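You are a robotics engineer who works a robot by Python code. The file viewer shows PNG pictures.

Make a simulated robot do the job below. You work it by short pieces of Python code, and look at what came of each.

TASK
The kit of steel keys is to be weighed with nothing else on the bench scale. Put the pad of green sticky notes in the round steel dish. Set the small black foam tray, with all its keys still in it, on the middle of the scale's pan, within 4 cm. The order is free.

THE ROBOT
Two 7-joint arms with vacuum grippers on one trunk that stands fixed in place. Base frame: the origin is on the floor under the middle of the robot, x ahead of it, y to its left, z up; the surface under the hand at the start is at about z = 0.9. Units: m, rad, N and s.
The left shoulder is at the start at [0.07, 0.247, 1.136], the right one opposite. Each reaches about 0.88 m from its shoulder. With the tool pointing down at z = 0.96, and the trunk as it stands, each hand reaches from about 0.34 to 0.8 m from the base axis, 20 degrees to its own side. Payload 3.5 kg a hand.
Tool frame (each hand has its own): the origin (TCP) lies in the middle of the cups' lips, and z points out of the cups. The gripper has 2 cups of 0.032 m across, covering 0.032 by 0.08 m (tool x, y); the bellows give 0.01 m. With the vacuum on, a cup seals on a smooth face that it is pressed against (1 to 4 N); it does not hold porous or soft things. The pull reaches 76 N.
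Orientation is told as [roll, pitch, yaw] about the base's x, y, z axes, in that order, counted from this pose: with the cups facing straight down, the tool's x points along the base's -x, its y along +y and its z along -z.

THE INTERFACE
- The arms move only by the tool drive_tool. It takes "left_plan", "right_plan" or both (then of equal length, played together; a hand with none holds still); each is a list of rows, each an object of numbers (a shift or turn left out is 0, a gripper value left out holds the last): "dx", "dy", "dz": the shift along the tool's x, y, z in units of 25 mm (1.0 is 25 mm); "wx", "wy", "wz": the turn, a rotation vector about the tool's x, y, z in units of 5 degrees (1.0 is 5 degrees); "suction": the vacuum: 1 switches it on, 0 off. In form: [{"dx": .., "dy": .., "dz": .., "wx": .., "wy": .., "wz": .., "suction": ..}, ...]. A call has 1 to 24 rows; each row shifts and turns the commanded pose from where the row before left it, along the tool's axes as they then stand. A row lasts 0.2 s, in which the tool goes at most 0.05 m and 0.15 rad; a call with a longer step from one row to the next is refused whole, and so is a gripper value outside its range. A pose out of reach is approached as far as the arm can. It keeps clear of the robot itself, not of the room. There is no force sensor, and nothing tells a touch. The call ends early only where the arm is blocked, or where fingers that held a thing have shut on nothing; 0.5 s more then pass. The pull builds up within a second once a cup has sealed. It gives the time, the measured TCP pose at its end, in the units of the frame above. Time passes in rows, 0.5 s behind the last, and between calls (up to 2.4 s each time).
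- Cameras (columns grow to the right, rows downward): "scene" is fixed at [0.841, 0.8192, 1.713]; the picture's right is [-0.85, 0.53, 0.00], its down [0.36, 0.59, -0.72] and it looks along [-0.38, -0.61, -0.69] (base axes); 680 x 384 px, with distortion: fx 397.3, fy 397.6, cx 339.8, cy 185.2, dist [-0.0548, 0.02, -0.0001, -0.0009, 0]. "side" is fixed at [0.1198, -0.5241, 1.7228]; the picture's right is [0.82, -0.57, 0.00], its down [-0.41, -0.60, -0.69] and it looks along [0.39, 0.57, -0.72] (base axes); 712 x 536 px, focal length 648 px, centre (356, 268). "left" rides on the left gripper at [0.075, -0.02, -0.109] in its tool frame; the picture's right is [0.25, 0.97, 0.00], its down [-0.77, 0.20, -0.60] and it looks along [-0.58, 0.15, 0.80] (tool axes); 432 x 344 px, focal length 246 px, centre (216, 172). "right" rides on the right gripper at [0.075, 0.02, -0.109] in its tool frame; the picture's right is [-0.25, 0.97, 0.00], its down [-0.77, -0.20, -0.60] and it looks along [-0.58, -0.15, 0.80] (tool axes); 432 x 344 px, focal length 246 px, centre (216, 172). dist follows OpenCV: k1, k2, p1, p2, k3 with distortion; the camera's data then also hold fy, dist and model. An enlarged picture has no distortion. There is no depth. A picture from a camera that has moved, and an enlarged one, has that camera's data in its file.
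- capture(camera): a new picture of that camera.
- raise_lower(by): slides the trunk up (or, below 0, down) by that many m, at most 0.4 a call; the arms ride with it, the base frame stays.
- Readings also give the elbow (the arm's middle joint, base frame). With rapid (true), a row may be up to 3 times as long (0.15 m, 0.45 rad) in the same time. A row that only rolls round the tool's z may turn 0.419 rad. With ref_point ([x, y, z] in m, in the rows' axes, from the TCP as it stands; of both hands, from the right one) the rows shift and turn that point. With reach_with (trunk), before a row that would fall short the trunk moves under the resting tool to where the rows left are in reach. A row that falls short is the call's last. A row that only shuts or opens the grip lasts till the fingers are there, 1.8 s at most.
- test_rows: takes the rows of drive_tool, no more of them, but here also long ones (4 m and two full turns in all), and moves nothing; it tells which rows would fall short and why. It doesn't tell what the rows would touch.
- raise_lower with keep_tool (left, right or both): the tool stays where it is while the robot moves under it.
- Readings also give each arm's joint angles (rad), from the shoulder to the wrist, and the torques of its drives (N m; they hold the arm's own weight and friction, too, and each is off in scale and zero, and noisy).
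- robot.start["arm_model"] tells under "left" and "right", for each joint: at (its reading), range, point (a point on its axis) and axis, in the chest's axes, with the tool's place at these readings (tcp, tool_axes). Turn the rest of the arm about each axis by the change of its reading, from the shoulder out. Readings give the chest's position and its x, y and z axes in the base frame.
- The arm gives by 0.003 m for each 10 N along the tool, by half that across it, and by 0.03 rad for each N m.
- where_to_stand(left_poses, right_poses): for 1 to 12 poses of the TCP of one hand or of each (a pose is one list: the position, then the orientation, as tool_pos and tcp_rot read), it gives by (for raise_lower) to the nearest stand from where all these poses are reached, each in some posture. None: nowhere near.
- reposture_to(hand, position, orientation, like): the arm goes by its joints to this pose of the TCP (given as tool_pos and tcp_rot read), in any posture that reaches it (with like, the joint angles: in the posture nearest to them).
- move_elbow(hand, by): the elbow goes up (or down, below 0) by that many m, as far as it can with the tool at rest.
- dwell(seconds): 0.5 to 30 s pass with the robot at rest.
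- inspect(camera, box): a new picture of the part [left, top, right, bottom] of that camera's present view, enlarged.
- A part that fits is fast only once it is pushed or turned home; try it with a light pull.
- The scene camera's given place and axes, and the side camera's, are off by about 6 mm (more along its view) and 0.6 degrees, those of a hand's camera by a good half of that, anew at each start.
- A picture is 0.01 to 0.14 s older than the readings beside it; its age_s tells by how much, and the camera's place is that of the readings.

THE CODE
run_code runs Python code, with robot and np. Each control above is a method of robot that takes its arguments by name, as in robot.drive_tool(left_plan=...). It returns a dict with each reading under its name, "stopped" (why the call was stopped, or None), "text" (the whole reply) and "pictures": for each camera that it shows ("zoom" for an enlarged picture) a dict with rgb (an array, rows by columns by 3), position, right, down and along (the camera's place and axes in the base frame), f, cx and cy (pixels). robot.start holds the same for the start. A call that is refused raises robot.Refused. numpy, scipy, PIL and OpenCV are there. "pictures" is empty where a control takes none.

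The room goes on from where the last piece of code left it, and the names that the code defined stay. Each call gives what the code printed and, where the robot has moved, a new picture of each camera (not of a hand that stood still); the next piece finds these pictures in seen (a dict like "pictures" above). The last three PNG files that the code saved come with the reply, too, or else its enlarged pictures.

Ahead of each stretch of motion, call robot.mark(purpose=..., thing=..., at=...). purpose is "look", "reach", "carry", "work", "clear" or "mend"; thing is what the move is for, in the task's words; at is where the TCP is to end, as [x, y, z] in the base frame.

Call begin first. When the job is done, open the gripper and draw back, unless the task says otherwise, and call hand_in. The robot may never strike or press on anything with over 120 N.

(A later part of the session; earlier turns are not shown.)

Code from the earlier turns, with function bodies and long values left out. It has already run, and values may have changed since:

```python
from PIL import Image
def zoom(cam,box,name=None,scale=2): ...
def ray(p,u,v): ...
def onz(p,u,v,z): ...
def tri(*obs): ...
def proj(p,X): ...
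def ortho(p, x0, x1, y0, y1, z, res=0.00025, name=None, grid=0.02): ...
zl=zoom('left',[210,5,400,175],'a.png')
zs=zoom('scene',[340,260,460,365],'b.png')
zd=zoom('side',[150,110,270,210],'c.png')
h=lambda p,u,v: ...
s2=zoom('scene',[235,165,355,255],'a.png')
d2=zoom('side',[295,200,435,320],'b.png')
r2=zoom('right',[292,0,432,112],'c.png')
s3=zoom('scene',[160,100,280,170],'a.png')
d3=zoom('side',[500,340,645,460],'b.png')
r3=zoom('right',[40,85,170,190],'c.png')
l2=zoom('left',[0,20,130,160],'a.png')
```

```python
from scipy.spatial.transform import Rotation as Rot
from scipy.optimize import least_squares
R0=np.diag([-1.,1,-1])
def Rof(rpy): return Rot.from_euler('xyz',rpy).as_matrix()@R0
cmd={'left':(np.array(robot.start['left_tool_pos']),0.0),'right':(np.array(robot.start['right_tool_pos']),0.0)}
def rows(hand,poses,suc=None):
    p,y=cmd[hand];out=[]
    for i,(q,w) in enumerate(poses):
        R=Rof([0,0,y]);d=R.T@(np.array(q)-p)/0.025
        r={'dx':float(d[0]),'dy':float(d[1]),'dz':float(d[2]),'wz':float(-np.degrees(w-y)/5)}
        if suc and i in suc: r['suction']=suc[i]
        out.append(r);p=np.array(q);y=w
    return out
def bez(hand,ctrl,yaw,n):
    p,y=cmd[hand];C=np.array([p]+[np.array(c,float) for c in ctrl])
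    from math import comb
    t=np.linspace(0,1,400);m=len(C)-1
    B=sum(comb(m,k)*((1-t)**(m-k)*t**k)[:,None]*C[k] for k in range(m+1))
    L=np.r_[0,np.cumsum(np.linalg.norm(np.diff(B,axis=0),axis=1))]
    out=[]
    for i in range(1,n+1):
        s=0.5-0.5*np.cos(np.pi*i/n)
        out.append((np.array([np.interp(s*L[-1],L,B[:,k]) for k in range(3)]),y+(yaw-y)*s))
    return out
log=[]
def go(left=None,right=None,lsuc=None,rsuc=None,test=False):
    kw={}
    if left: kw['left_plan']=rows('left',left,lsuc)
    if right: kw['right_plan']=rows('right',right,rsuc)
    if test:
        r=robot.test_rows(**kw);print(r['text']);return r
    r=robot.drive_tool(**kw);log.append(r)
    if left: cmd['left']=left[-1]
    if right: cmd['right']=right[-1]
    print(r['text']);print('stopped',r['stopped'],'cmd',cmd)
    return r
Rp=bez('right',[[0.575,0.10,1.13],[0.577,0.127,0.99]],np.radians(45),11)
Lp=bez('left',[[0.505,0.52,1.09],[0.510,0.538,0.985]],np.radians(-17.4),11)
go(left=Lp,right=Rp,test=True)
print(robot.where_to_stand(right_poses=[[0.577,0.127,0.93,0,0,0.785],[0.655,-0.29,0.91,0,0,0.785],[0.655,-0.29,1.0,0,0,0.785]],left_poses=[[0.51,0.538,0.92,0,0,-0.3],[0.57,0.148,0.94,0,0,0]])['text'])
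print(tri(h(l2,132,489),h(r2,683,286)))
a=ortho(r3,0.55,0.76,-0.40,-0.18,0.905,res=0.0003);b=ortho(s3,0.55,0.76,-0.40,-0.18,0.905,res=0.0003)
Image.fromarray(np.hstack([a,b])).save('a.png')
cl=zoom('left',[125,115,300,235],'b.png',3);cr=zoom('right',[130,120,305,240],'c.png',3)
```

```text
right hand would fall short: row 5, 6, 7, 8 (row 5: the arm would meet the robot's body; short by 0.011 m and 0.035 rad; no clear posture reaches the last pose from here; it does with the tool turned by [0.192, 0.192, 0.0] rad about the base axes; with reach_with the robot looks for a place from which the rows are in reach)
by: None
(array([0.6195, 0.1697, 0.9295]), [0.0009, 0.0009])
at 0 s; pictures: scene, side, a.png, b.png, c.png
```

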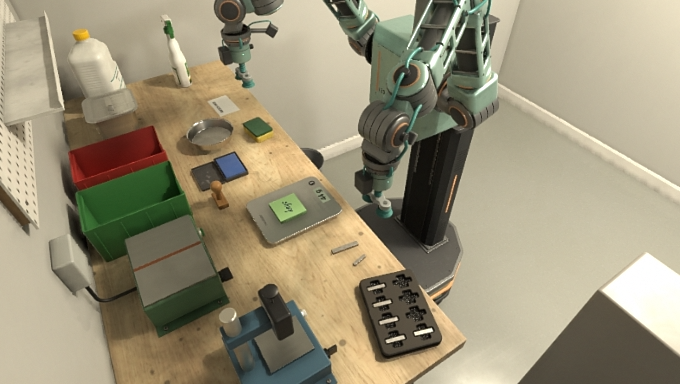

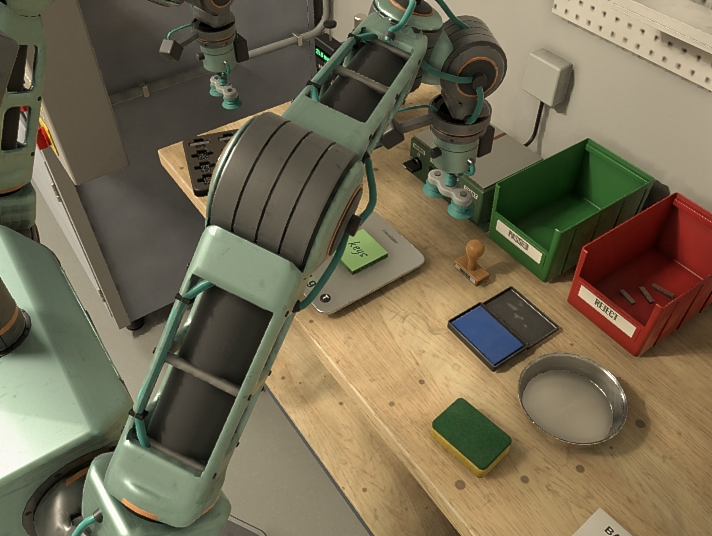

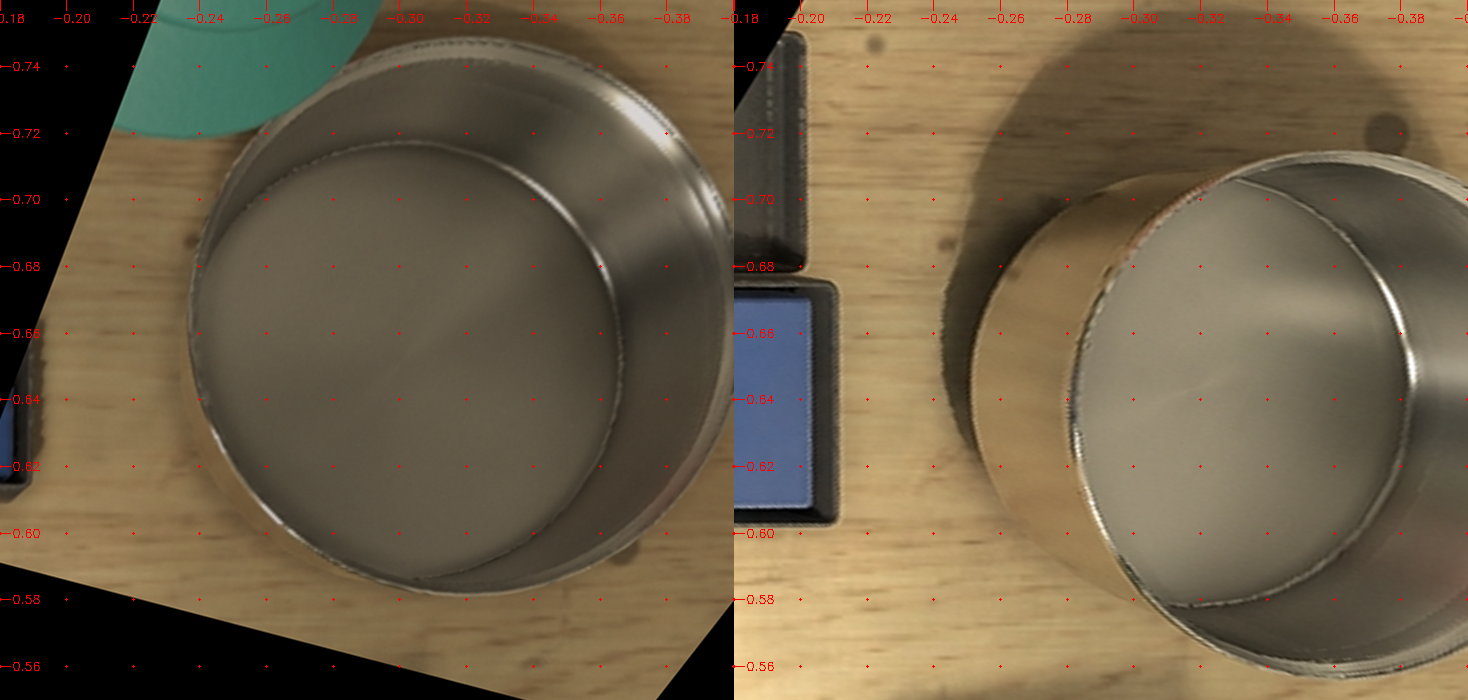

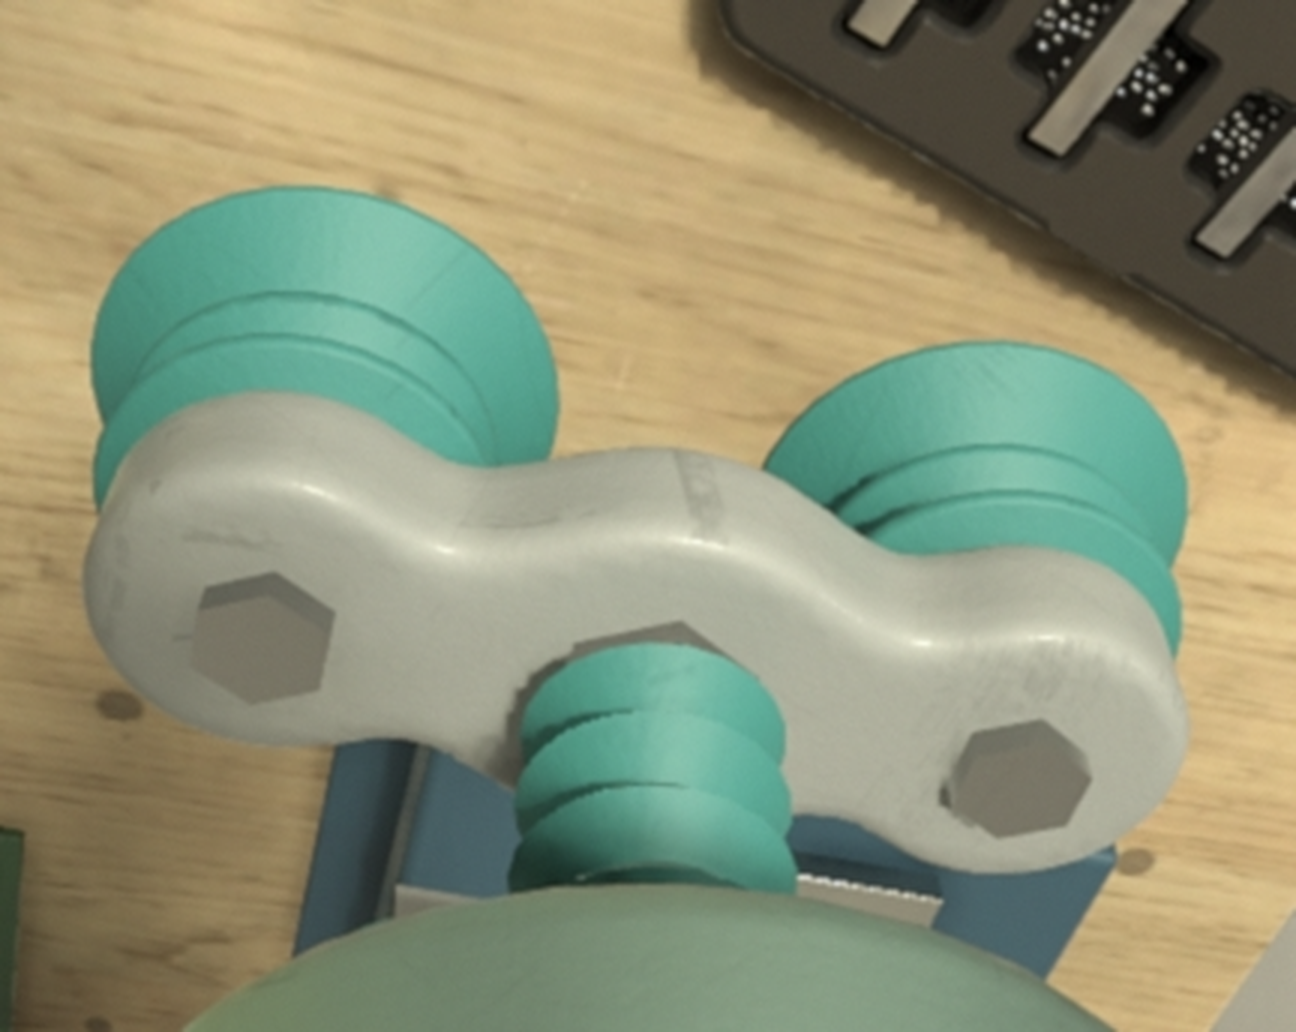

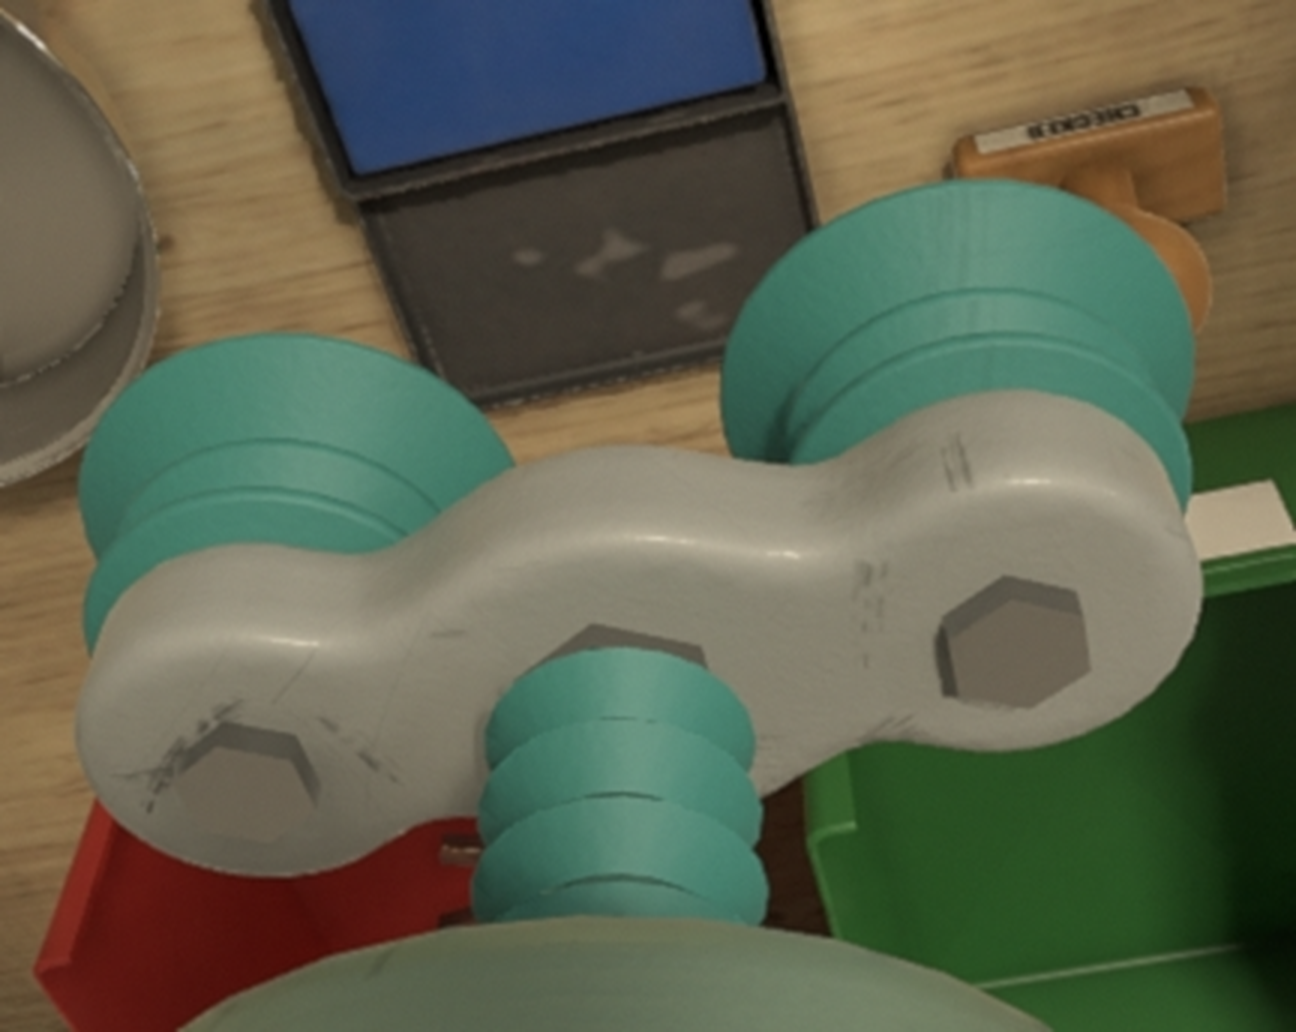

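```python
for yaw in [45,-45,135,-135,0,90]:
    for z in [0.93,1.0]:
        print('R pad',yaw,z,robot.where_to_stand(right_poses=[[0.579,0.129,z,0,0,np.radians(yaw)]])['text'])
for yaw in [45,-45,0]:
    print('R dish',yaw,robot.where_to_stand(right_poses=[[0.65,-0.295,0.92,0,0,np.radians(yaw)]])['text'])
    print('L dish',yaw,robot.where_to_stand(left_poses=[[0.65,-0.295,0.92,0,0,np.radians(yaw)]])['text'])
    print('L pad',yaw,robot.where_to_stand(left_poses=[[0.579,0.129,0.93,0,0,np.radians(yaw)]])['text'])
print('L tray',robot.where_to_stand(left_poses=[[0.51,0.538,0.92,0,0,-0.3],[0.57,0.148,0.94,0,0,0]])['text'])
```

```text
R pad 45 0.93 by: None
R pad 45 1.0 by: None
R pad -45 0.93 by: None
R pad -45 1.0 by: None
R pad 135 0.93 by: None
R pad 135 1.0 by: None
R pad -135 0.93 by: None
R pad -135 1.0 by: None
R pad 0 0.93 by: None
R pad 0 1.0 by: None
R pad 90 0.93 by: None
R pad 90 1.0 by: None
R dish 45 by: 0.0
L dish 45 by: None
L pad 45 by: 0.0
R dish -45 by: 0.0
L dish -45 by: None
L pad -45 by: 0.0
R dish 0 by: 0.0
L dish 0 by: None
L pad 0 by: 0.0
L tray by: 0.0
at 0 s; pictures: scene, side
```

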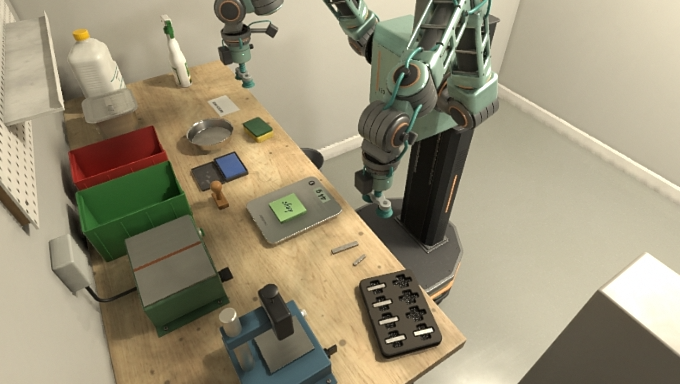

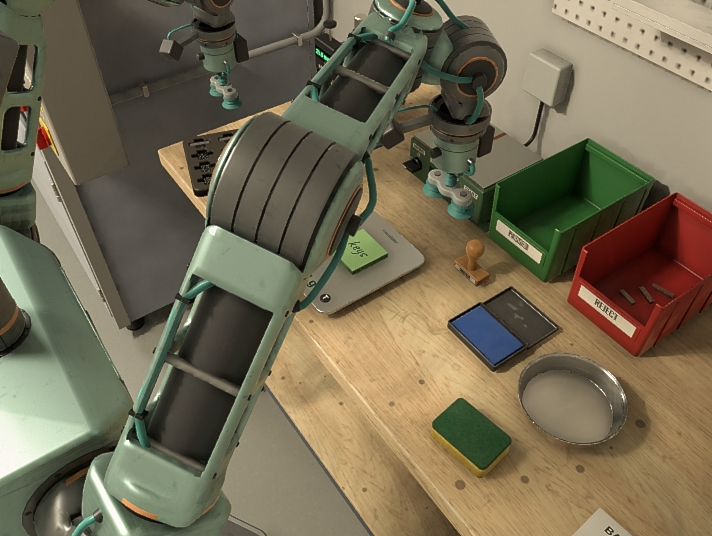

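```python
import time
t0=time.time()
for x in [0.5,0.56,0.60]:
    for y in [0.0,0.04,0.07,0.085,0.10,0.115]:
        print('R',x,y,robot.where_to_stand(right_poses=[[x,y,0.93,0,0,0]])['text'])
print(time.time()-t0)
def row_to(p,R,q,Q):
    d=R.T@(np.array(q)-p)/0.025;w=np.degrees(Rot.from_matrix(R.T@Q).as_rotvec())/5
    return dict(zip(['dx','dy','dz','wx','wy','wz'],map(float,np.r_[d,w])))
def tst(hand,poses):
    p,y=cmd[hand];R=Rof([0,0,y]);out=[]
    for ps in poses:
        q=np.array(ps[:3]);Q=Rof(np.radians(ps[3:]));out.append(row_to(p,R,q,Q));p,R=q,Q
    return robot.test_rows(**{hand+'_plan':out})['text']
for y in [0.04,0.07,0.09,0.11,0.129]:
    print(y,tst('right',[[0.579,y-0.04,1.0,0,0,20],[0.579,y,0.96,0,0,45],[0.579,y,0.928,0,0,45]]))
print(time.time()-t0)
```

```text
R 0.5 0.0 by: 0.0
R 0.5 0.04 by: 0.0
R 0.5 0.07 by: 0.0
R 0.5 0.085 by: 0.0
R 0.5 0.1 by: 0.0
R 0.5 0.115 by: 0.0
R 0.56 0.0 by: 0.0
R 0.56 0.04 by: 0.0
R 0.56 0.07 by: 0.0
R 0.56 0.085 by: 0.0
R 0.56 0.1 by: 0.0
R 0.56 0.115 by: 0.0
R 0.6 0.0 by: 0.0
R 0.6 0.04 by: 0.0
R 0.6 0.07 by: 0.0
R 0.6 0.085 by: 0.0
R 0.6 0.1 by: None
R 0.6 0.115 by: None
2.391470193862915
0.04 every row is in reach
0.07 every row is in reach
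0.09 every row is in reach
0.11 right hand would fall short: row 2, 3 (row 2: the arm would meet the robot's body; short by 0.031 m and 0.244 rad; no clear posture reaches the last pose from here; it does with the tool turned by [0.192, 0.192, 0.0] rad about the base axes; with reach_with the robot looks for a place from which the rows are in reach)
0.129 right hand would fall short: row 1, 2, 3 (row 1: the arm would meet the robot's body; short by 0.02 m and 0.035 rad; no clear posture reaches the last pose from here; it does with the tool turned by [0.192, 0.192, 0.0] rad about the base axes; with reach_with the robot looks for a place from which the rows are in reach)
3.884244203567505
at 0 s; pictures: scene, side
```

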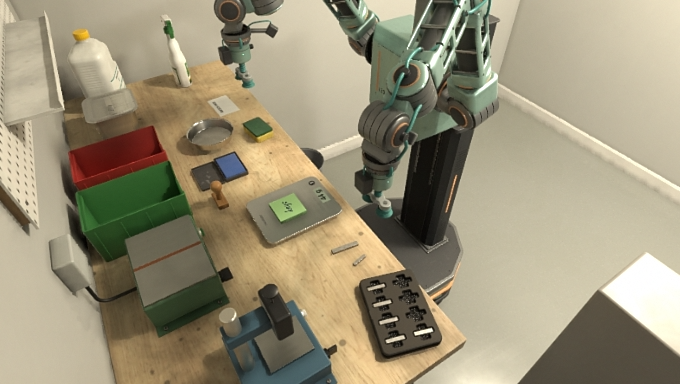

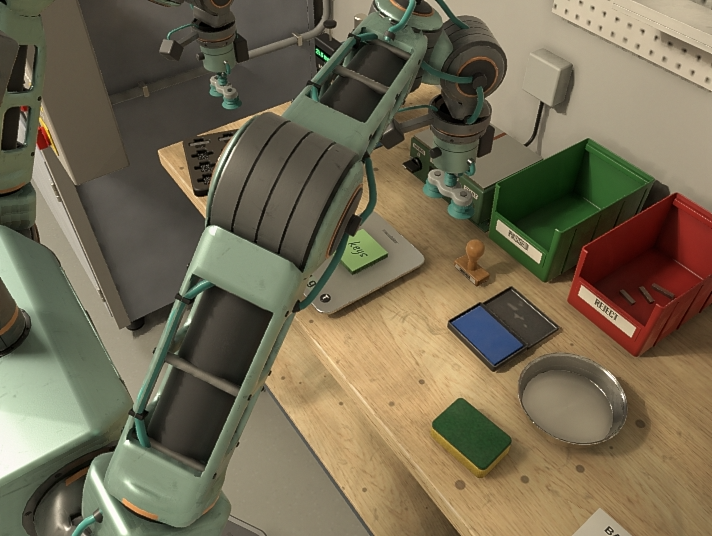

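```python
t0=time.time()
def ok(t): return 'every row' in t
for x in [0.54,0.55,0.56,0.57,0.58,0.59,0.60]:
    s=''
    for y in [0.09,0.10,0.11,0.12,0.13,0.14]:
        a=ok(tst('right',[[x,y-0.06,1.0,0,0,0],[x,y,0.95,0,0,0],[x,y,0.928,0,0,0]]))
        b=robot.where_to_stand(right_poses=[[x,y,0.93,0,0,0]])['text'][4:]
        s+=' | %.2f %d %5s'%(y,a,b)
    print(x,s)
print(time.time()-t0)
for r in [0,3,5,8]:
    for p in [-8,-5,-3,0,3,5]:
        t=tst('right',[[0.579,0.07,1.0,r,p,30],[0.579,0.129,0.95,0,0,0][:3]+[r,p,0],[0.579,0.129,0.928,r,p,0]])
        print(r,p,t[:130],robot.where_to_stand(right_poses=[[0.579,0.129,0.93,np.radians(r),np.radians(p),0]])['text'])
print(time.time()-t0)
```

```text
0.54  | 0.09 1   0.0 | 0.10 1   0.0 | 0.11 1   0.0 | 0.12 1   0.0 | 0.13 0   0.0 | 0.14 0  None
0.55  | 0.09 1   0.0 | 0.10 1   0.0 | 0.11 1   0.0 | 0.12 0   0.0 | 0.13 0  None | 0.14 0  None
0.56  | 0.09 1   0.0 | 0.10 1   0.0 | 0.11 1   0.0 | 0.12 0  None | 0.13 0  None | 0.14 0  None
0.57  | 0.09 1   0.0 | 0.10 1   0.0 | 0.11 0   0.1 | 0.12 0  None | 0.13 0  None | 0.14 0  None
0.58  | 0.09 1   0.0 | 0.10 0   0.0 | 0.11 0  None | 0.12 0  None | 0.13 0  None | 0.14 0  None
0.59  | 0.09 0   0.0 | 0.10 0  None | 0.11 0  None | 0.12 0  None | 0.13 0  None | 0.14 0  None
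0.6  | 0.09 0  None | 0.10 0  None | 0.11 0  None | 0.12 0  None | 0.13 0  None | 0.14 0  None
19.428993701934814
0 -8 right hand would fall short: row 2 (row 2: the arm would meet the robot's body; short by 0.01 m and 0.07 rad; another posture of t by: 0.1
0 -5 right hand would fall short: row 2, 3 (row 2: the arm would meet the robot's body; short by 0.019 m and 0.14 rad; no clear posture by: None
0 -3 right hand would fall short: row 2, 3 (row 2: the arm would meet the robot's body; short by 0.029 m and 0.209 rad; no clear postur by: None
0 0 right hand would fall short: row 2, 3 (row 2: the arm would meet the robot's body; short by 0.065 m and 0.436 rad; no clear postur by: None
0 3 right hand would fall short: row 1, 2, 3 (row 1: the arm would meet the robot's body; short by 0.019 m and 0.035 rad; no clear pos by: None
0 5 right hand would fall short: row 1, 2, 3 (row 1: the arm would meet the robot's body; short by 0.037 m and 0.07 rad; no clear post by: None
3 -8 every row is in reach by: 0.0
3 -5 every row is in reach by: 0.0
3 -3 right hand would fall short: row 2 (row 2: the arm would meet the robot's body; short by 0.016 m and 0.105 rad; another posture of by: None
3 0 right hand would fall short: row 2, 3 (row 2: the arm would meet the robot's body; short by 0.031 m and 0.227 rad; no clear postur by: None
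3 3 right hand would fall short: row 2, 3 (row 2: the arm would meet the robot's body; short by 0.062 m and 0.419 rad; no clear postur by: None
3 5 right hand would fall short: row 1, 2, 3 (row 1: the arm would meet the robot's body; short by 0.011 m and 0.017 rad; no clear pos by: None
5 -8 every row is in reach by: 0.0
5 -5 every row is in reach by: 0.0
5 -3 every row is in reach by: 0.0
5 0 right hand would fall short: row 2 (row 2: the arm would meet the robot's body; short by 0.008 m and 0.052 rad; another posture of by: 0.0
5 3 right hand would fall short: row 2, 3 (row 2: the arm would meet the robot's body; short by 0.029 m and 0.192 rad; no clear postur by: None
5 5 right hand would fall short: row 2, 3 (row 2: the arm would meet the robot's body; short by 0.058 m and 0.384 rad; no clear postur by: None
8 -8 every row is in reach by: 0.0
8 -5 every row is in reach by: 0.0
8 -3 every row is in reach by: 0.0
8 0 every row is in reach by: 0.0
8 3 every row is in reach by: 0.0
8 5 every row is in reach by: 0.0
29.58226227760315
at 0 s; pictures: scene, side
```

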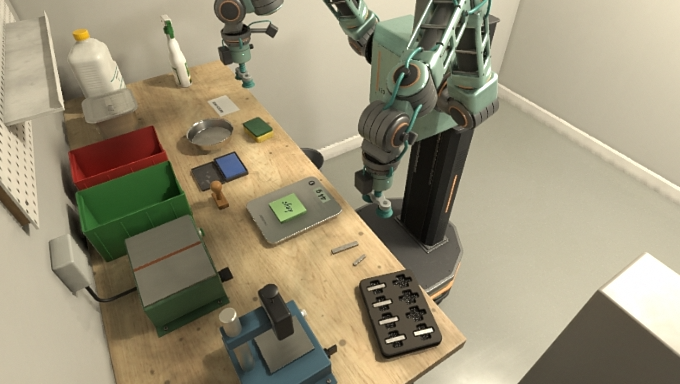

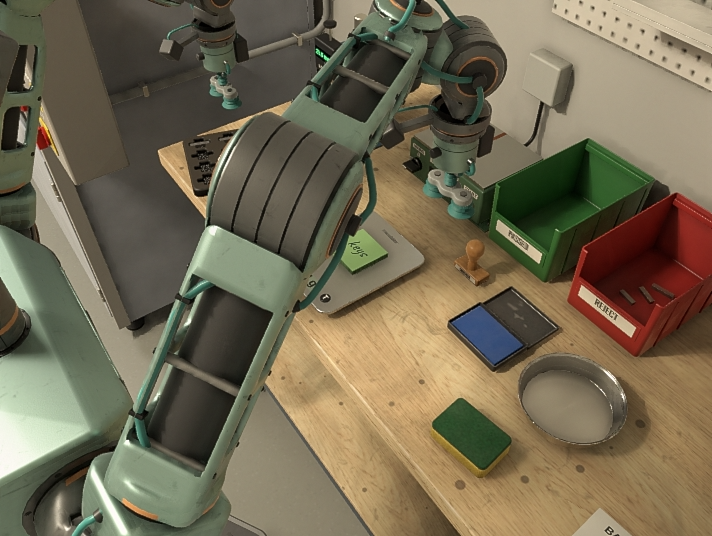

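```python
cmd={'left':(np.array(robot.start['left_tool_pos']),np.zeros(3)),'right':(np.array(robot.start['right_tool_pos']),np.zeros(3))}
def rows(hand,poses,suc=None):
    p,e=cmd[hand];out=[]
    for i,(q,w) in enumerate(poses):
        r=row_to(p,Rof(np.radians(e)),q,Rof(np.radians(w)))
        if suc and i in suc: r['suction']=suc[i]
        out.append(r);p=np.array(q);e=w
    return out
A=lambda *a:np.array(a,float)
for pit in [-5,-6,-7,-8]:
  for c in [(0.577,0.127),(0.582,0.132)]:
    e=A(0,pit,45)
    Rp=bez('right',[[0.565,0.07,1.11],[0.572,0.120,0.975]],e,11)
    ex=[(A(*c,0.95),e),(A(*c,0.927),e),(A(c[0],c[1]-0.003,0.95),e),(A(0.575,0.10,0.98),e)]
    print(pit,c,end=' ');go(right=Rp+ex,test=True)
```

```text
-5 (0.577, 0.127) right hand would fall short: row 12 (row 12: the arm would meet the robot's body; short by 0.018 m and 0.0 rad; another posture of the arm reaches the last pose; with reach_with the robot looks for a place from which the rows are in reach)
-5 (0.582, 0.132) right hand would fall short: row 12 (row 12: the arm would meet the robot's body; short by 0.028 m and 0.0 rad; another posture of the arm reaches the last pose; with reach_with the robot looks for a place from which the rows are in reach)
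-6 (0.577, 0.127) every row is in reach
-6 (0.582, 0.132) right hand would fall short: row 12 (row 12: the arm would meet the robot's body; short by 0.02 m and 0.0 rad; another posture of the arm reaches the last pose; with reach_with the robot looks for a place from which the rows are in reach)
-7 (0.577, 0.127) every row is in reach
-7 (0.582, 0.132) every row is in reach
-8 (0.577, 0.127) every row is in reach
-8 (0.582, 0.132) every row is in reach
at 0 s; pictures: scene, side
```

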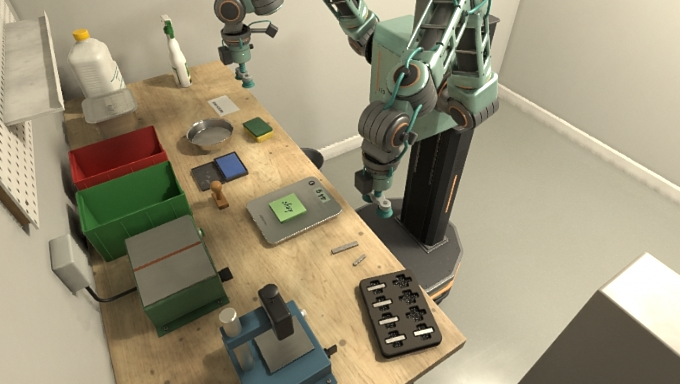

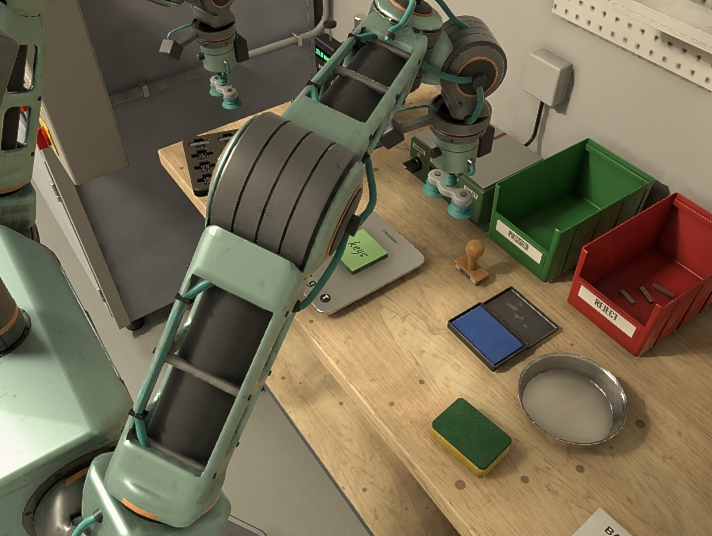

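```python
e=A(0,-7,45)
robot.mark(purpose='reach',thing='pad of green sticky notes',at=[0.578,0.128,0.93])
r=go(right=bez('right',[[0.565,0.07,1.11],[0.573,0.122,0.97]],e,11))
r4=zoom('right',[100,20,340,211],'a.png',3)
s4=zoom('scene',[235,165,355,255],'b.png')
```

```text
clock: 2.7
left_tool_pos: [0.4903, 0.3975, 1.1272]
left_tcp_rot: [-0.001, 0.001, -0.002]
left_joint angles: [2.78, 0.007, -0.49, 1.78, -0.307, -1.016, -0.201]
left_joint torques: [12.79, -2.49, -1.37, -6.62, 0.01, 0.05, -0.07]
left_elbow: [0.2223, 0.2622, 1.4591]
right_tool_pos: [0.5714, 0.1234, 0.9713]
right_tcp_rot: [0.004, -0.121, 0.786]
right_joint angles: [2.145, -0.347, 0.826, 1.143, 0.733, -0.766, -0.661]
right_joint torques: [19.3, 8.26, 3.97, -4.79, -0.17, 0.15, -0.02]
right_elbow: [0.3594, -0.1019, 1.2962]
right joints allow a turn about the tool's z of: [4.189, 0.0]
trunk travel left (down, up): [-0.632, 0.208]
chest position: [0.0004, 0.0002, 1.1349]
chest axes: [[1.0, 0.0, 0.0], [0.0, 1.0, -0.0002], [0.0, 0.0002, 1.0]]
stopped None cmd {'left': (array([0.4903, 0.3973, 1.1272]), array([0., 0., 0.])), 'right': (array([0.573, 0.122, 0.97 ]), array([ 0., -7., 45.]))}
at 3 s; pictures: scene, right, side, a.png, b.png
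```

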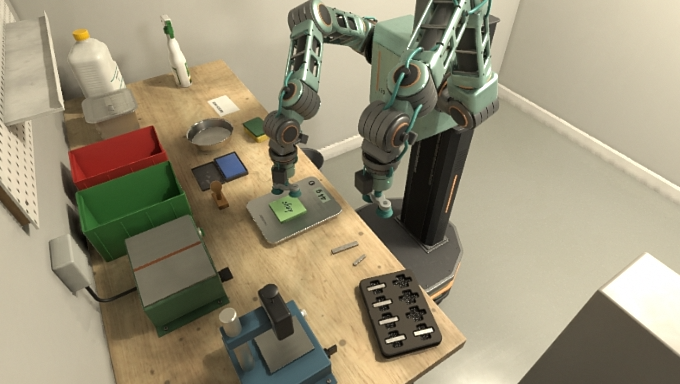

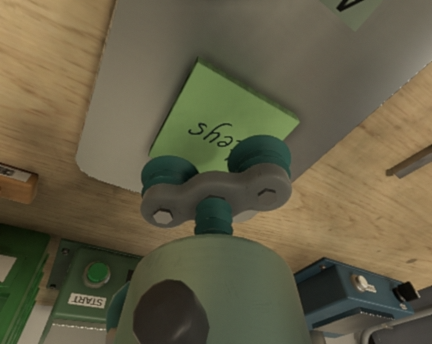

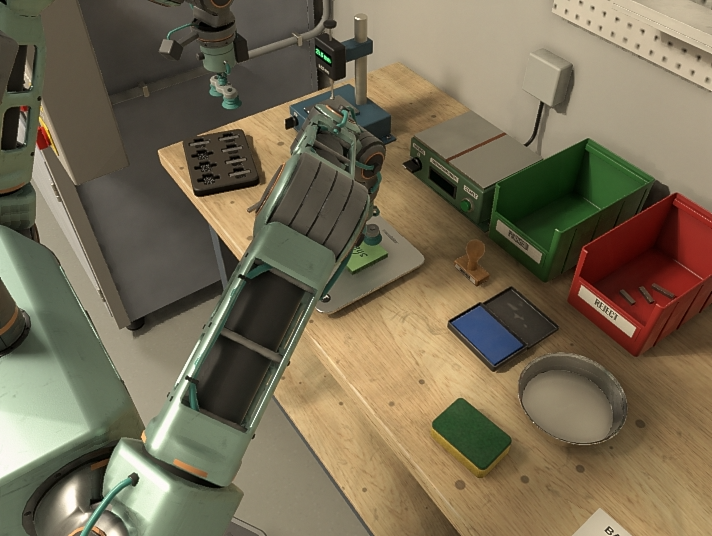

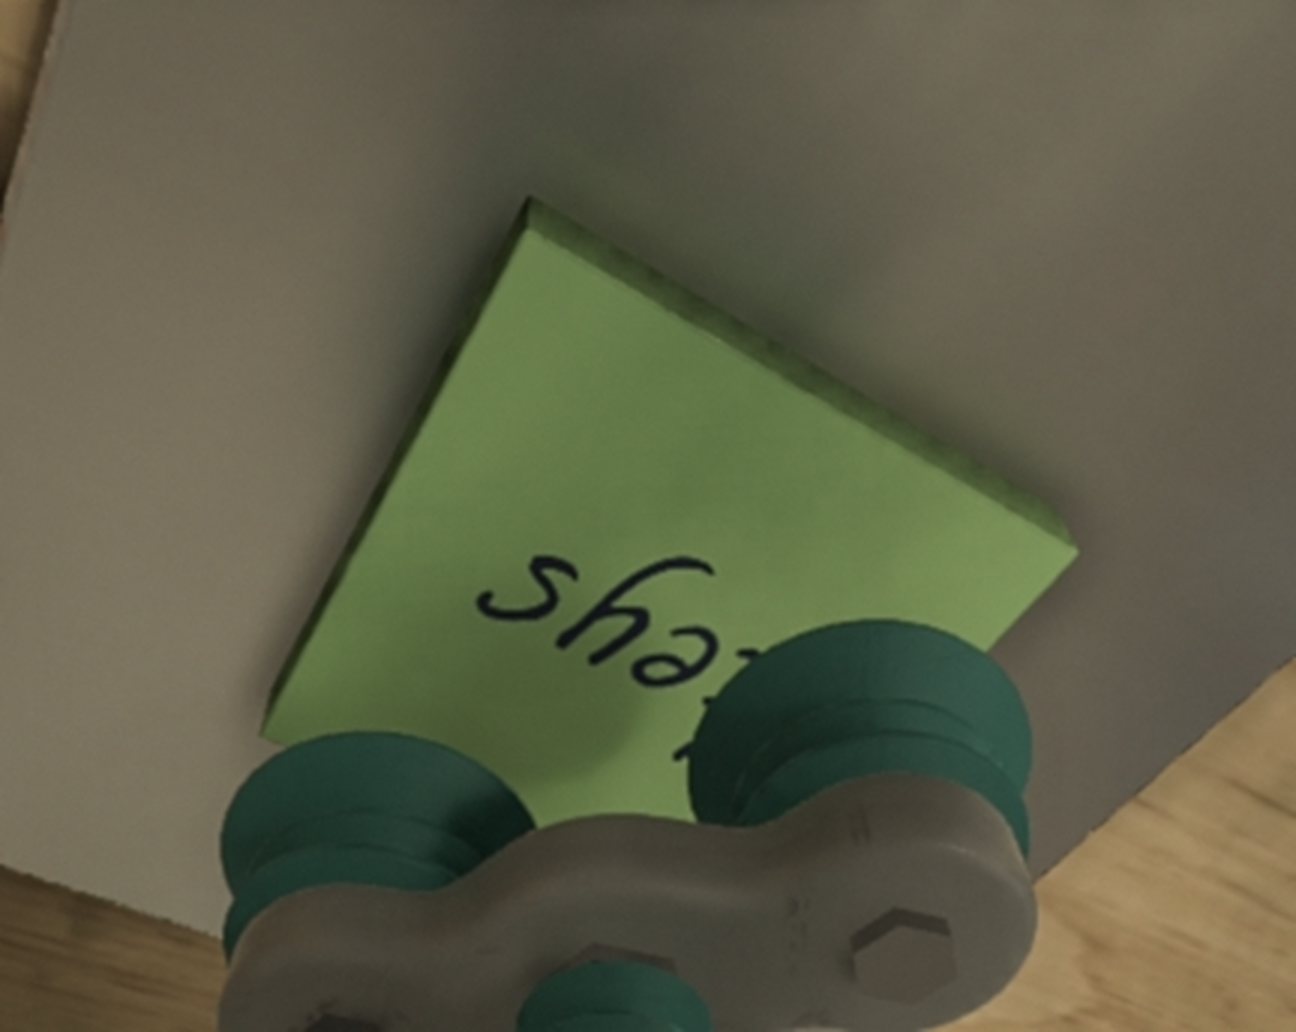

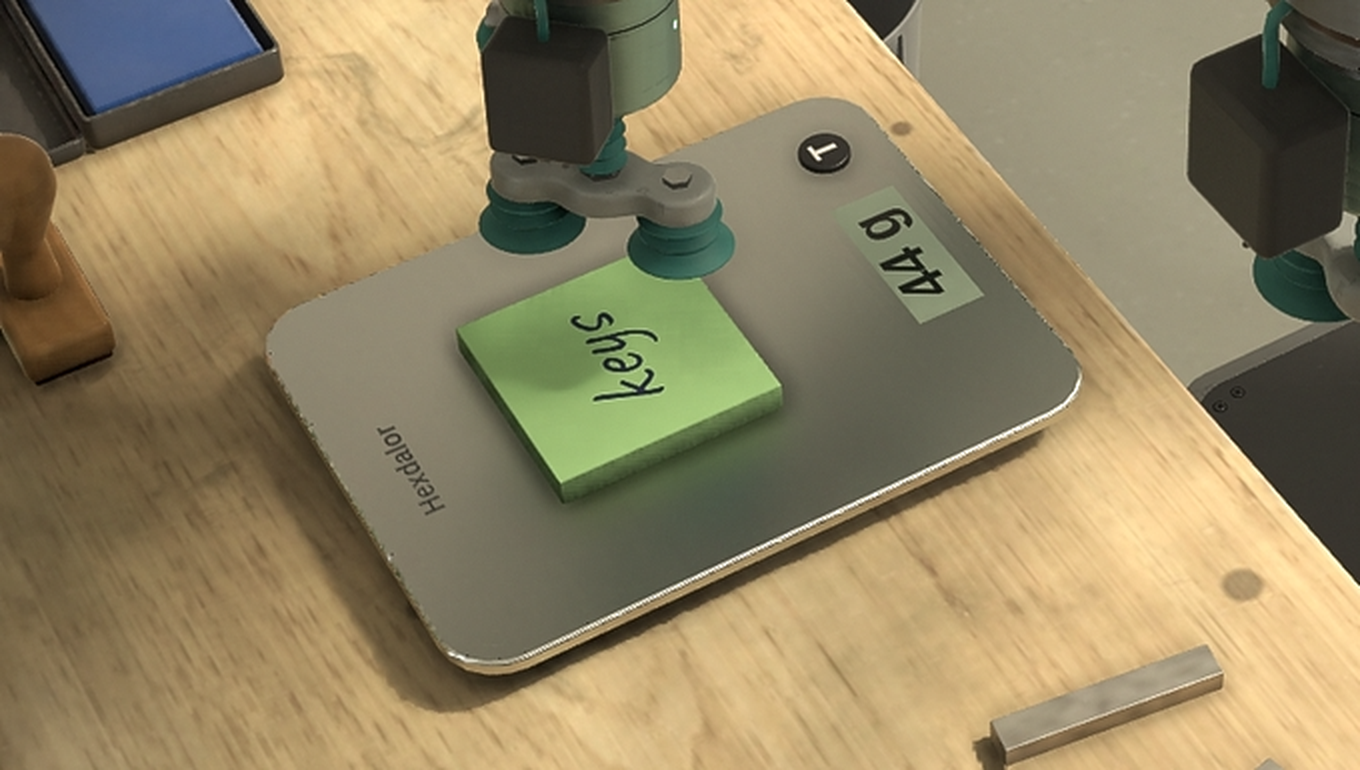

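```python
t3=lambda p,u,v:(p,u/3,v/3)
def tag(p,cam,rd=None):
    p['cam']=cam
    if rd is not None: p['tp']=np.array(rd[cam+'_tool_pos']);p['tR']=Rof(rd[cam+'_tcp_rot'])
    return p
for p in (zs,s2,s3,s4): tag(p,'scene')
for p in (zd,d2,d3): tag(p,'side')
for p in (zl,l2,cl): tag(p,'left',robot.start)
for p in (r2,r3,cr): tag(p,'right',robot.start)
tag(r4,'right',r)
for p in (zl,cr,r4):
    M=np.c_[p['right'],p['down'],p['along']]
    print(p['tR'].T@(p['position']-p['tp']),(p['tR'].T@M).T.ravel())
def corr(p,x):
    M=np.c_[p['right'],p['down'],p['along']]
    M2=M@Rot.from_rotvec(x[3:]).as_matrix()
    q=dict(p);q['position']=p['position']+M@x[:3];q['right'],q['down'],q['along']=M2.T
    return q
OBS={
'key5':[h(zl,629,413),h(zs,847,523),h(zd,602,358)],
'key1':[h(zl,213,372),h(zs,503,198)],'key2':[h(zl,313,436),h(zs,547,315)],'key3':[h(zl,405,496),h(zs,594,441)],'key4':[h(zl,490,552),h(zs,642,576)],
'T_knot':[h(zl,621,187),h(zs,918,364),h(zd,408,624)],'T_knot2':[h(zl,98,167),h(zs,525,50)],
'T_k3':[h(s3,536,599),h(r3,741,381)],'T_k4':[h(s3,297,405),h(d3,1318,748)],'T_k5':[h(s3,355,710),h(d3,708,40)],
'pFL':[h(s2,561,483),h(d2,693,257),h(r2,683,286),h(l2,132,489)],
'pFR':[h(s2,456,328),h(d2,918,474),h(r2,329,374),t3(r4,262,734)],
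'pNR':[h(s2,671,239),h(d2,599,637),t3(r4,529,231)],
'pNL':[h(s2,783,385),t3(r4,1078,550),h(l2,69,202)],
'pY':[h(r2,536,70),t3(r4,712,571),h(d2,591,467)],
'pY2':[h(r2,471,177),t3(r4,561,641),h(d2,705,454)],
'sFR':[h(s2,459,347),h(d2,917,509),h(r2,311,364)],'sNR':[t3(r4,529,196),h(d2,601,672)],
'tare':[h(s2,824,151),h(d2,358,872)],
'ink1':[h(s3,638,661),h(d3,274,45),t3(cr,356,174)],
}
KN=[(h(s4,532,222),r4['tp']+r4['tR']@A(0,-0.024,0)),(h(s4,682,245),r4['tp']+r4['tR']@A(0,0.024,0))]
LIP=[(cl,-1,[(92,360),(115,275),(190,209),(300,186),(420,212),(510,281),(558,400)]),(cl,1,[(790,428),(880,365),(990,342),(1100,364),(1165,420),(1187,495)]),
(cr,-1,[(80,490),(105,405),(180,351),(280,333),(400,360),(480,420)]),(cr,1,[(721,390),(760,280),(860,206),(980,180),(1100,209),(1170,275),(1195,360)])]
for p,s,pts in LIP:
    Q=np.array([p['tR'].T@(onz(p,u/3,v/3,p['tp'][2])-p['tp']) for u,v in pts])
    f=least_squares(lambda c:np.hypot(Q[:,0]-c[0],Q[:,1]-c[1])-c[2],[0,s*.024,.016]);print(p['cam'],s,f.x)
CIRC={'floor':[h(d3,263,520),h(d3,330,365),h(d3,570,270),h(d3,800,322),h(d3,1000,485),h(d3,1072,680),h(d3,1030,835),h(r3,232,260),h(r3,280,140),h(r3,300,413),h(r3,420,494),h(r3,540,514),h(r3,680,460),h(s3,640,300),h(s3,500,327),h(s3,395,410),h(s3,780,340)],
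'rim':[h(d3,222,440),h(d3,610,110),h(d3,1204,610),h(d3,810,938),h(d3,330,200),h(d3,1070,315),h(r3,127,290),h(r3,350,90),h(r3,520,608),h(r3,737,420),h(r3,220,480),h(s3,314,392),h(s3,630,201),h(s3,832,315),h(s3,520,503)]}
CAMS=['scene','side','left','right']
def BA():
    names=list(OBS);X0=np.array([tri(*OBS[n])[0] for n in names])
    x0=np.r_[np.zeros(24),0.903,0.932,0.925,0.65,-0.295,0.905,0.063,0.94,0.075,X0.ravel()]
    def res(x):
        C={c:x[6*i:6*i+6] for i,c in enumerate(CAMS)};zt,zp,zk,cx,cy,zf,rf,zr,rr=x[24:33];X=dict(zip(names,x[33:].reshape(-1,3)));o=[]
        cache={}
        def cp(p):
            if id(p) not in cache: cache[id(p)]=corr(p,C[p['cam']])
            return cache[id(p)]
        for c in CAMS:
            k=1 if c in('scene','side') else .55
            o+=list(C[c]/(k*A(.004,.004,.007,.007,.007,.007)))
        def lat(ob,P,s):
            oo,d=ray(cp(ob[0]),ob[1],ob[2]);return list(np.cross(P-oo,d)/s)
        for n in names:
            for ob in OBS[n]: o+=lat(ob,X[n],0.0007)
            if n[:2]=='T_': o.append((X[n][2]-zt)/0.0002)
            if n[0]=='p': o.append((X[n][2]-zp)/0.0002)
            if n[:3]=='key': o.append((X[n][2]-zk)/0.0002)
        for ob,P in KN: o+=lat(ob,P,0.001)
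        for p,s,pts in LIP:
            for u,v in pts:
                oo,d=ray(cp(p),u/3,v/3);oo=p['tR'].T@(oo-p['tp']);d=p['tR'].T@d;Q=oo+d*(-0.0005-oo[2])/d[2]
                o.append((np.hypot(Q[0],Q[1]-s*.024)-.016)/0.0015)
        for k,z,rad in(('floor',zf,rf),('rim',zr,rr)):
            for p,u,v in CIRC[k]:
                Q=onz(cp(p),u,v,z);o.append((np.hypot(Q[0]-cx,Q[1]-cy)-rad)/0.001)
        return np.array(o)
    f=least_squares(res,x0,x_scale=0.001);x=f.x
    sd=np.sqrt(np.diag(np.linalg.inv(f.jac.T@f.jac)))
    print('rms',np.sqrt(np.mean(f.fun**2)),np.abs(f.fun).max());print(x[:24].reshape(4,6));print('zt zp zk cx cy zf rf zr rr',x[24:33],sd[24:33])
    X=dict(zip(names,x[33:].reshape(-1,3)))
    for n in names: print(n,X[n])
    return {c:x[6*i:6*i+6] for i,c in enumerate(CAMS)},X
C,X=BA()
print((X['pFL']+X['pFR']+X['pNL']+X['pNR'])/4)
```

```text
[ 0.0744 -0.0186 -0.1082] [ 0.2544  0.9671 -0.0013 -0.7707  0.2019 -0.6043 -0.5842  0.1548  0.7968]
[ 0.0753  0.0198 -0.1099] [-0.2516  0.9679  0.     -0.7726 -0.2008 -0.6021 -0.5829 -0.1516  0.7983]
[ 0.075   0.0194 -0.1089] [-0.2533  0.9673  0.0014 -0.7699 -0.2007 -0.6057 -0.5857 -0.1546  0.7957]
left -1 [-0.0025 -0.0238  0.0165]
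left 1 [-0.0022  0.0247  0.0164]
right -1 [-0.0039 -0.0275  0.0169]
right 1 [-0.0048  0.0231  0.0173]
rms 0.3598674856799437 1.6742357878375822
[[ 0.0017  0.0037  0.0021 -0.0049  0.0007  0.0037]
 [-0.0027 -0.0007 -0.0025  0.0007  0.0002  0.007 ]
 [ 0.0001 -0.0012 -0.0008 -0.0004  0.0024  0.0046]
 [ 0.0003 -0.003   0.0021  0.0029  0.0064 -0.003 ]]
zt zp zk cx cy zf rf zr rr [ 0.901   0.9292  0.9186  0.6464 -0.2899  0.9133  0.0633  0.942   0.075 ] [0.0009 0.0008 0.001  0.001  0.0013 0.0012 0.0005 0.001  0.0004]
key5 [0.4943 0.5931 0.9186]
key1 [0.5158 0.4539 0.9185]
key2 [0.5282 0.494  0.9185]
key3 [0.5408 0.5342 0.9185]
key4 [0.5539 0.5742 0.9186]
T_knot [0.4347 0.5606 0.901 ]
T_knot2 [0.4696 0.4033 0.901 ]
T_k3 [ 0.6867 -0.2341  0.901 ]
T_k4 [ 0.719  -0.3653  0.901 ]
T_k5 [ 0.7465 -0.2131  0.901 ]
pFL [0.6158 0.1711 0.9292]
pFR [0.6156 0.0955 0.9292]
pNR [0.54   0.0958 0.9292]
pNL [0.54   0.1714 0.9292]
pY [0.5647 0.1339 0.9292]
pY2 [0.5831 0.1231 0.9292]
sFR [0.6155 0.095  0.92  ]
sNR [0.5406 0.096  0.9184]
tare [0.4739 0.0786 0.9212]
ink1 [ 0.6737 -0.1758  0.9143]
[0.5778 0.1335 0.9292]
at 3 s; pictures: none, as the robot has not moved
```

```python
pl=[(A(0.5752,0.1265,0.957),e),(A(0.5772,0.130,0.940),e),(A(0.5775,0.1305,0.930),e),(A(0.5775,0.1305,0.9235),e),(A(0.5775,0.1305,0.9235),e)]
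t=go(right=pl,rsuc={2:1},test=True)
if ok(t['text']):
    robot.mark(purpose='reach',thing='pad of green sticky notes',at=[0.577,0.131,0.924])
    r=go(right=pl,rsuc={2:1})
    r5=tag(zoom('right',[100,60,340,251],'a.png',3),'right',r)
    s5=zoom('scene',[235,165,355,255],'b.png')
```

```text
every row is in reach
clock: 3.9
left_tool_pos: [0.4894, 0.3981, 1.1274]
left_tcp_rot: [-0.001, 0.001, -0.002]
left_joint angles: [2.78, 0.007, -0.49, 1.78, -0.307, -1.014, -0.201]
left_joint torques: [12.62, -2.93, -1.22, -6.97, 0.01, 0.02, -0.06]
left_elbow: [0.2223, 0.2622, 1.4591]
right_tool_pos: [0.5786, 0.1318, 0.9271]
right_tcp_rot: [0.001, -0.114, 0.787]
right_joint angles: [2.016, -0.386, 0.838, 1.04, 0.817, -0.71, -0.745]
right_joint torques: [-21.23, -7.12, -5.74, 16.96, 1.17, -1.22, -0.05]
right_elbow: [0.3706, -0.0943, 1.258]
right joints allow a turn about the tool's z of: [4.189, 0.0]
trunk travel left (down, up): [-0.632, 0.208]
chest position: [-0.0005, -0.0008, 1.1358]
chest axes: [[1.0, 0.0, 0.0009], [0.0, 1.0, 0.0], [-0.0009, 0.0, 1.0]]
stopped None cmd {'left': (array([0.4903, 0.3973, 1.1272]), array([0., 0., 0.])), 'right': (array([0.5775, 0.1305, 0.9235]), array([ 0., -7., 45.]))}
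at 4 s; pictures: scene, right, side, a.png, b.png
```

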